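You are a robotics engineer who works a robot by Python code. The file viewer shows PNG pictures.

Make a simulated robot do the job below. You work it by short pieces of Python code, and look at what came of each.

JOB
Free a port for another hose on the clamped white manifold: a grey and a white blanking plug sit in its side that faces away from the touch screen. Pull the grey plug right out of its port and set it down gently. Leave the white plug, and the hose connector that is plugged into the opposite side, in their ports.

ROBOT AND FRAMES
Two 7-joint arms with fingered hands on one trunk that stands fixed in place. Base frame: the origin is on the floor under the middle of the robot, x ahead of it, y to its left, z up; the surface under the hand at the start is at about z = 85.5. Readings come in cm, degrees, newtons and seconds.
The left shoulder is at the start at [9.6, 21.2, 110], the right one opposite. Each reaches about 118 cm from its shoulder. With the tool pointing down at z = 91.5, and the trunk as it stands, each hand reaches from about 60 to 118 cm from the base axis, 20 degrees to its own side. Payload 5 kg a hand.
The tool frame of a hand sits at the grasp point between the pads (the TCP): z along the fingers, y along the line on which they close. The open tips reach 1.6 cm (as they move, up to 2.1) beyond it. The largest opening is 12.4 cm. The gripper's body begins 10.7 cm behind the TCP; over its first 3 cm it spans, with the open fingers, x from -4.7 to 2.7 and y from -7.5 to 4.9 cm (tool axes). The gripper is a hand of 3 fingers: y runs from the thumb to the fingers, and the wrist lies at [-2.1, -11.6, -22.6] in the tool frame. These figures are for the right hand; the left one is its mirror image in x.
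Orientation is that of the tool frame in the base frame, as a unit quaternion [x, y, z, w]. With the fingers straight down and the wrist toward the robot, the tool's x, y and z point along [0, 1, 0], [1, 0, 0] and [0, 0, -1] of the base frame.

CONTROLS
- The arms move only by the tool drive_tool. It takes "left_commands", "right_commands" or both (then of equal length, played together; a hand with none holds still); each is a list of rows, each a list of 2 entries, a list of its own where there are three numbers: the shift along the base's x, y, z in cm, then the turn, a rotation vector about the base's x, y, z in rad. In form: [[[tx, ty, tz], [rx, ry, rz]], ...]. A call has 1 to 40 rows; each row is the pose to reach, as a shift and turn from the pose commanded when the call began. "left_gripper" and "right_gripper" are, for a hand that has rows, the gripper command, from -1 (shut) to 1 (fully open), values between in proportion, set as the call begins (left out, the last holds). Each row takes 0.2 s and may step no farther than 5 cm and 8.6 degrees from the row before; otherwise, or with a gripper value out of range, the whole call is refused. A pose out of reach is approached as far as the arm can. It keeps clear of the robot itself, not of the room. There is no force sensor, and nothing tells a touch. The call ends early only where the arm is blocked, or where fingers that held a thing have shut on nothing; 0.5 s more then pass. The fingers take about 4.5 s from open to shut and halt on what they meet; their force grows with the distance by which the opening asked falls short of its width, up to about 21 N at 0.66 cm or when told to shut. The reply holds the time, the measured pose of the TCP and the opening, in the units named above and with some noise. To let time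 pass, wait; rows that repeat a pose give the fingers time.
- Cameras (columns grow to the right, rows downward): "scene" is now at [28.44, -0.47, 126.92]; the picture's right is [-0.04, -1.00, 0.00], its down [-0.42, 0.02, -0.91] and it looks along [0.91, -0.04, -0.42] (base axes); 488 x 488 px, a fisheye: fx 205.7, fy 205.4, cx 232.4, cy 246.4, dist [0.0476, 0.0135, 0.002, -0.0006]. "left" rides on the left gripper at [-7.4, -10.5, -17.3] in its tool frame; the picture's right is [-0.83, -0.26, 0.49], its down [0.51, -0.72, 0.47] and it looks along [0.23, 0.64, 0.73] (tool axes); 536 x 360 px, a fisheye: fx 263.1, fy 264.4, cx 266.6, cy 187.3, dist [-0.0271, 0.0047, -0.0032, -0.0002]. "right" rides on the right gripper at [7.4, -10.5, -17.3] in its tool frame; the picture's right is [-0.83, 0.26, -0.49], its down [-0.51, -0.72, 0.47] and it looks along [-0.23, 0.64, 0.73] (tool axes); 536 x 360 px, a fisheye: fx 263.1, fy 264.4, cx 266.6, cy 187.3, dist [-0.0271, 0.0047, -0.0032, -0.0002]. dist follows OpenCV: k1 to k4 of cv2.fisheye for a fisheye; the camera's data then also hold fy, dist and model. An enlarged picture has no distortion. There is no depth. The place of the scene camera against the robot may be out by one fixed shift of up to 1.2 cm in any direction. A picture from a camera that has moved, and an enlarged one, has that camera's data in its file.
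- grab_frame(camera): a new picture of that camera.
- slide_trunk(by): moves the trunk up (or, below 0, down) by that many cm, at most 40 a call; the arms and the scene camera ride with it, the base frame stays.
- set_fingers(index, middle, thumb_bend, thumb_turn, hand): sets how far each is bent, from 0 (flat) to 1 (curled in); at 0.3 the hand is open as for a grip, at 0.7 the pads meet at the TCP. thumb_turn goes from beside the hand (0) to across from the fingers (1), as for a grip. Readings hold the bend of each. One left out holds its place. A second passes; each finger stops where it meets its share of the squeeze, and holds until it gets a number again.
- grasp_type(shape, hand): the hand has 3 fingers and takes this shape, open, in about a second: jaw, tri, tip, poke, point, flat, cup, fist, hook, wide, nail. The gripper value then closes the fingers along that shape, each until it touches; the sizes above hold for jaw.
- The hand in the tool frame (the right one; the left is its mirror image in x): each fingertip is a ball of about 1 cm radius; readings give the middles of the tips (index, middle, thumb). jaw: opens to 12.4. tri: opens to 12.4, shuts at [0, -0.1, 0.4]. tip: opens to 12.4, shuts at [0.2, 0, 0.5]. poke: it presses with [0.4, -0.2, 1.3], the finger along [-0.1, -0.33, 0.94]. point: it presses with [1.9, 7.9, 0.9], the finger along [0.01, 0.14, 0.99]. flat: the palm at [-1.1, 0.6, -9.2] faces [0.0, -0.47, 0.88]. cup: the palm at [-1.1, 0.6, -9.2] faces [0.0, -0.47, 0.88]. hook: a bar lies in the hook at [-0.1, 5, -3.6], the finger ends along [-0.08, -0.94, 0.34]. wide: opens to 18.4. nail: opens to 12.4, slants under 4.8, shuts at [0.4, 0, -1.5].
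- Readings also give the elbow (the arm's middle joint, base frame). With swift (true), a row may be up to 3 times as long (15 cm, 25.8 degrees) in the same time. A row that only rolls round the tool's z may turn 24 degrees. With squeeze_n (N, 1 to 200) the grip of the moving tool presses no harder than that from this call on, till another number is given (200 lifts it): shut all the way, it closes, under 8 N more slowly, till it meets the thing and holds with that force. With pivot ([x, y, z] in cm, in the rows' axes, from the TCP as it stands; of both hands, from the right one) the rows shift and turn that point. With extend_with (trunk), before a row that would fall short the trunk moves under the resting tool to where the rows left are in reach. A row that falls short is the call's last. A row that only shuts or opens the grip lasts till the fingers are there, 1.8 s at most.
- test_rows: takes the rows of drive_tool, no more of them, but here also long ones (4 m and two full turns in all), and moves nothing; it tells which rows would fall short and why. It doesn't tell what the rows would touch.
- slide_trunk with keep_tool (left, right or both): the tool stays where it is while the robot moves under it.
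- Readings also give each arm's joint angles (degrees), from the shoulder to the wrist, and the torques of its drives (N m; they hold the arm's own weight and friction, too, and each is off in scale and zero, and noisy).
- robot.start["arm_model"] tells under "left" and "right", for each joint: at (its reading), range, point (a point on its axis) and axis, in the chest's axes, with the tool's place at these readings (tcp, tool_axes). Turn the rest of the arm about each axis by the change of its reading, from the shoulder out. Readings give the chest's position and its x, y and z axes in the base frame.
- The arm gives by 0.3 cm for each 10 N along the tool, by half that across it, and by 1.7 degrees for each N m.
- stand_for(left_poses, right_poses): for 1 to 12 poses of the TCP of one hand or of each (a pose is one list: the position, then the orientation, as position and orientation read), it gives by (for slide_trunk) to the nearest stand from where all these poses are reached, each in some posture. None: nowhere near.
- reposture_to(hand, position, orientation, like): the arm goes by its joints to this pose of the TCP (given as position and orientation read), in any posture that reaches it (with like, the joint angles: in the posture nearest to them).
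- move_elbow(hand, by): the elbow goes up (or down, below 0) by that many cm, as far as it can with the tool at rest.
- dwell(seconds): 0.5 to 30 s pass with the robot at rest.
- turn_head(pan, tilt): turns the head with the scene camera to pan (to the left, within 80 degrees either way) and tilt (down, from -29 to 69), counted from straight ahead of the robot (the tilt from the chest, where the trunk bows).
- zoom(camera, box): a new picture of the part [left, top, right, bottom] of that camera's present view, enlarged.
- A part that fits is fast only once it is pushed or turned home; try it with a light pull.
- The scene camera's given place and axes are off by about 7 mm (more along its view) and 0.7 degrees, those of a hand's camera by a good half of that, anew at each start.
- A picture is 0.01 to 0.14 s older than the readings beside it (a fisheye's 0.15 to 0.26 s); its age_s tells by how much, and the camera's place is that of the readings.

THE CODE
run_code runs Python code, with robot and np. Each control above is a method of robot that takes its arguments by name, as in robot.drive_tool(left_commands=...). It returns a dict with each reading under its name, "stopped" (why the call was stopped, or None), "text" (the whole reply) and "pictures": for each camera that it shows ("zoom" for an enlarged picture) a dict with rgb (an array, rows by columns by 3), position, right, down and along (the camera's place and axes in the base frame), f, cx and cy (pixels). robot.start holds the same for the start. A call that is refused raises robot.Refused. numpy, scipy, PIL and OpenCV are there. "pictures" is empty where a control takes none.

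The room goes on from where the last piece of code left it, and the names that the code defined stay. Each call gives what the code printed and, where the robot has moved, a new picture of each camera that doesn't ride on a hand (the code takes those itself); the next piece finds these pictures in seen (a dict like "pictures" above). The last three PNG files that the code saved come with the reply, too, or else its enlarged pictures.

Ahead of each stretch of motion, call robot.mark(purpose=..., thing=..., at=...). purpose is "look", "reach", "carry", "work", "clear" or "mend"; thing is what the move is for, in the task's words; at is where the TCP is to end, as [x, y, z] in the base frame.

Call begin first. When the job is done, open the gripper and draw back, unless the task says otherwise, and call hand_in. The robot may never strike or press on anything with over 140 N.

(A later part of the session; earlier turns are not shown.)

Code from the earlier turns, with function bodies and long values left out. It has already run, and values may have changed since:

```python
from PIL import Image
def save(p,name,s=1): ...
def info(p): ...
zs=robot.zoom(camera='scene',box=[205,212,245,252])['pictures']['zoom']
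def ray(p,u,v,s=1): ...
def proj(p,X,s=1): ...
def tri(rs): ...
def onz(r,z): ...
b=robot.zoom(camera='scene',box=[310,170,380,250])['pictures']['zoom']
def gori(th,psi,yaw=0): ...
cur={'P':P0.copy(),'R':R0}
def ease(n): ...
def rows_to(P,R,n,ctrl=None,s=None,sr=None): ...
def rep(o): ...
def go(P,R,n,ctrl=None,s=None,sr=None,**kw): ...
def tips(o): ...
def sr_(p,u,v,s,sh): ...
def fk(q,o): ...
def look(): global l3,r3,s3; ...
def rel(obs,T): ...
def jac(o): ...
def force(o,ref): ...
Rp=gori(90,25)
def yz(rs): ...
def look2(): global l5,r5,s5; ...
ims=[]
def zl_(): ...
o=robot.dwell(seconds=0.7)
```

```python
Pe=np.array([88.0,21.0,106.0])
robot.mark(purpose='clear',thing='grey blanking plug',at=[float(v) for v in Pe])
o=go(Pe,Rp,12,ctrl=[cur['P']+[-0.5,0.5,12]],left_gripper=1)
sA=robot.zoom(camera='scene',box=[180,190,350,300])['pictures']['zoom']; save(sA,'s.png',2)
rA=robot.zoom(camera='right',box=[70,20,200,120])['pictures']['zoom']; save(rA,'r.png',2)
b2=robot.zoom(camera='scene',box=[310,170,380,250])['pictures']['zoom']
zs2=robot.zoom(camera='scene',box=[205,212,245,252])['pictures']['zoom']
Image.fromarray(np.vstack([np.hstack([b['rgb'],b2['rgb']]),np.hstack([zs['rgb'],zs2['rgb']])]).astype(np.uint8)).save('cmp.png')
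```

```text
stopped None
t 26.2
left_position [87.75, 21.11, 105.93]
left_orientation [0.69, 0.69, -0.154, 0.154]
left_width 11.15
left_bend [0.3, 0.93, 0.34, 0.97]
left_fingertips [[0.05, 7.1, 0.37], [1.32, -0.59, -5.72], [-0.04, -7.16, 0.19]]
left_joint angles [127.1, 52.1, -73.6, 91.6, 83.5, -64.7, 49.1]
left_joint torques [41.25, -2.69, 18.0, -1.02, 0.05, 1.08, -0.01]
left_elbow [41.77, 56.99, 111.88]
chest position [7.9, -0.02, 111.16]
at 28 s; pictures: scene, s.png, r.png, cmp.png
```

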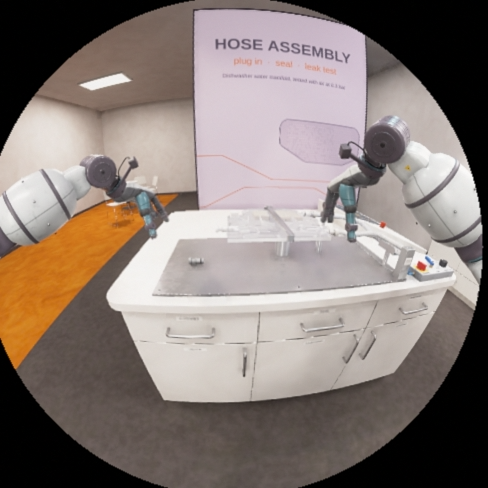

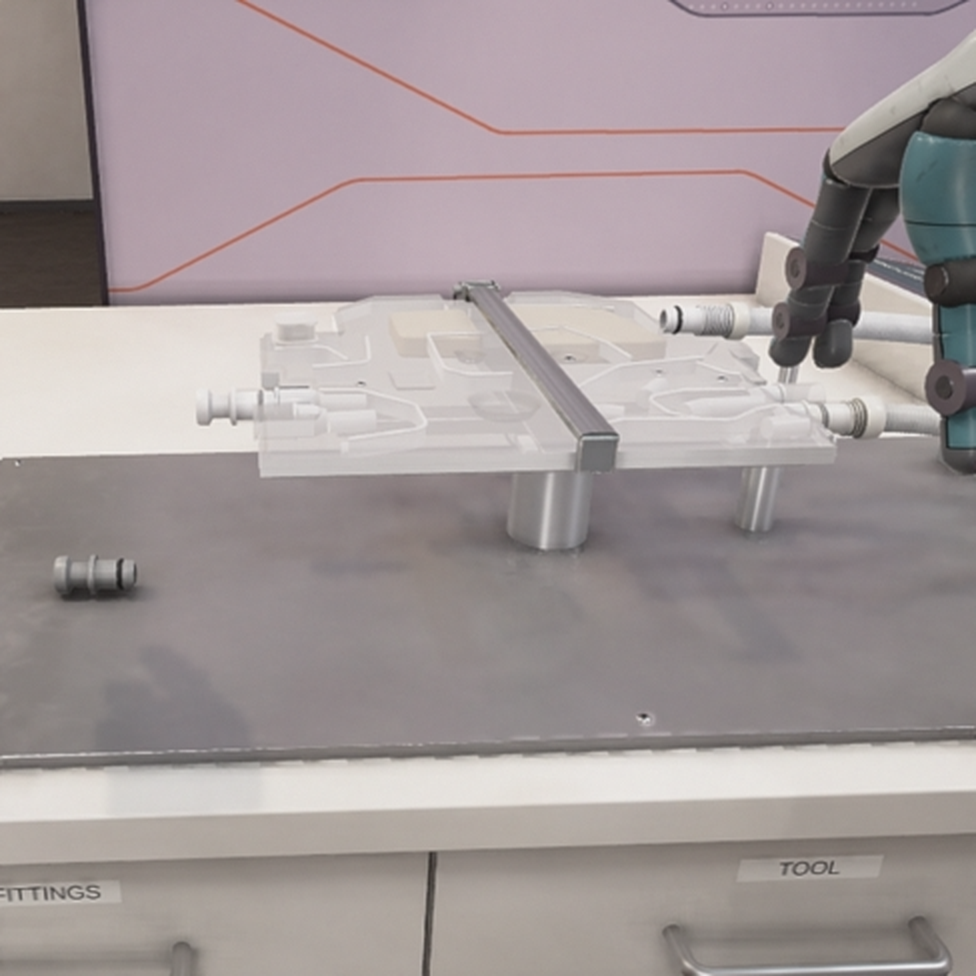

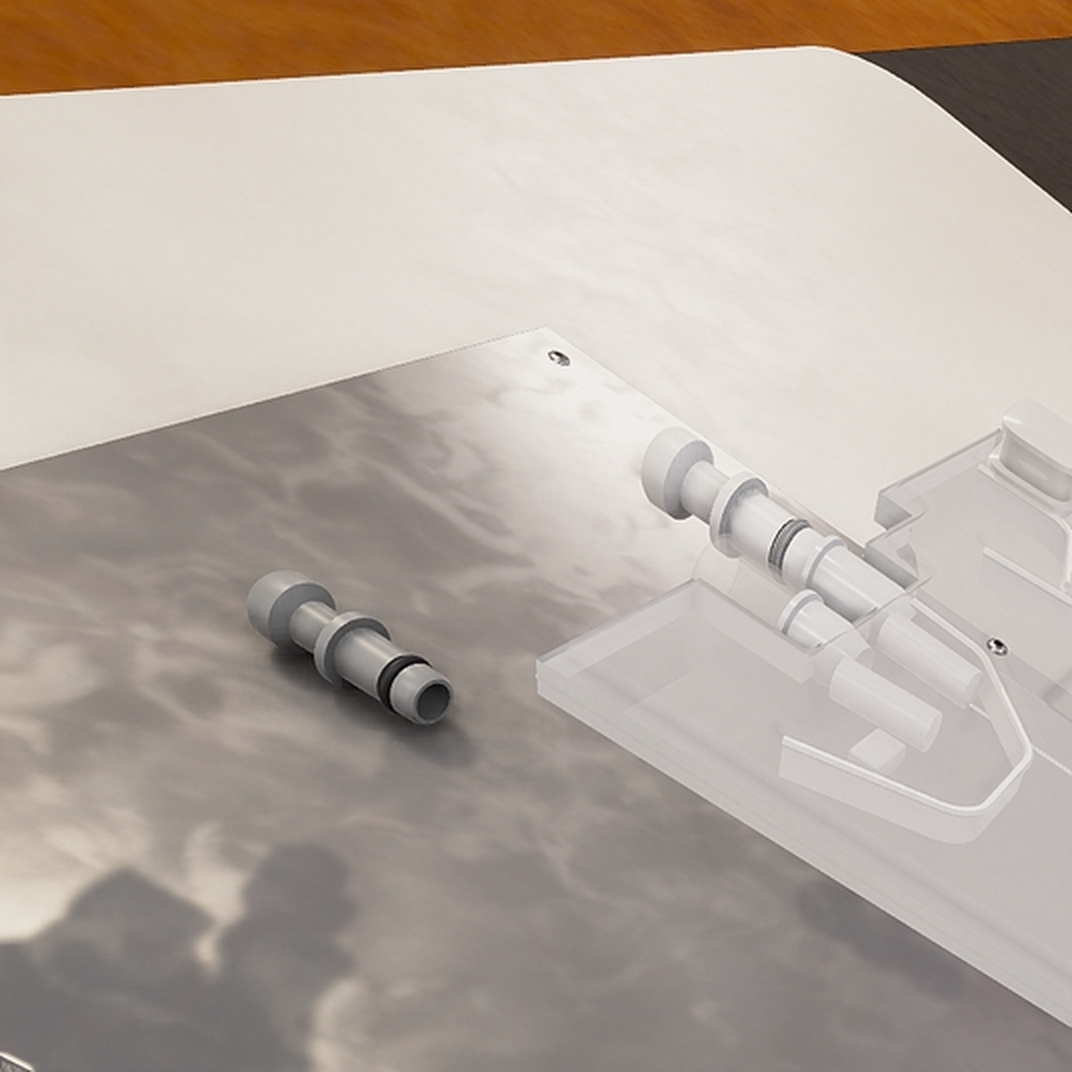

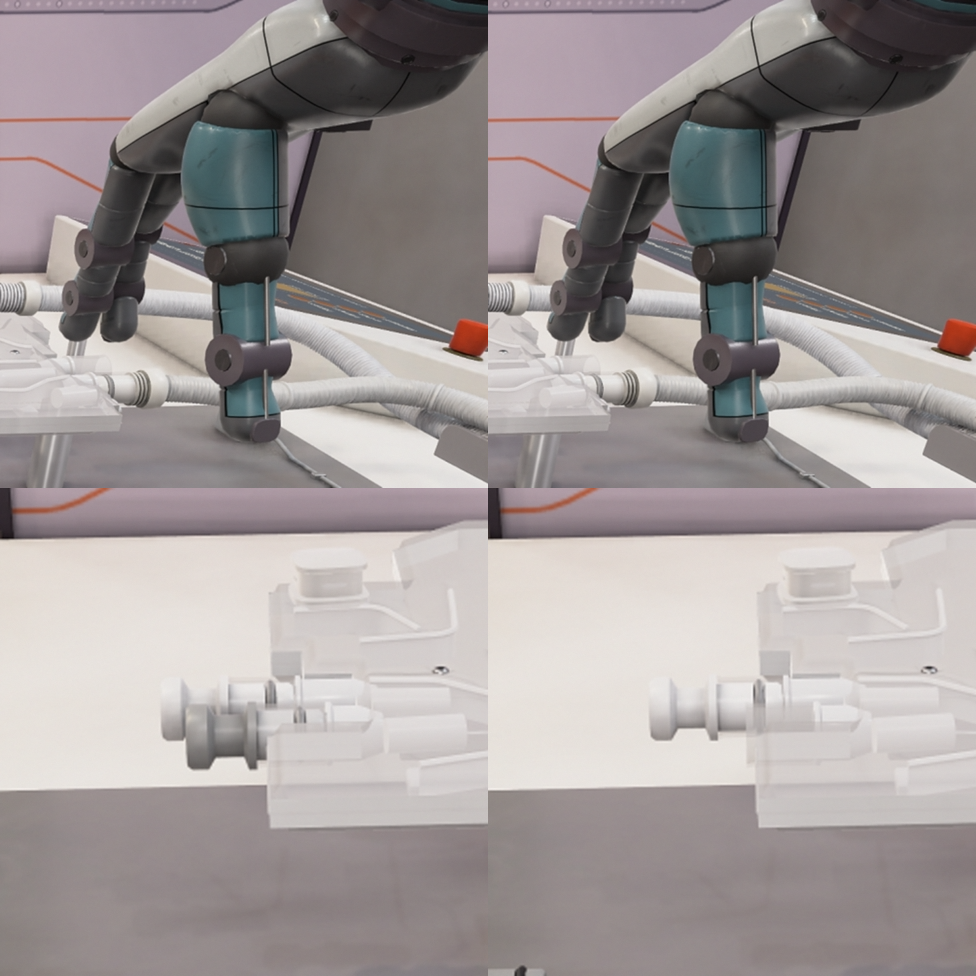

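```python
print(onz(ray(r5,910,852,2),87.0),onz(ray(rA,432,703,2),87.0))
```

```text
[98.711  9.289 87.   ] [98.539  9.236 87.   ]
at 28 s; pictures: none, as the robot has not moved
```

Request:
hand_in()

```text
Handed in.
```

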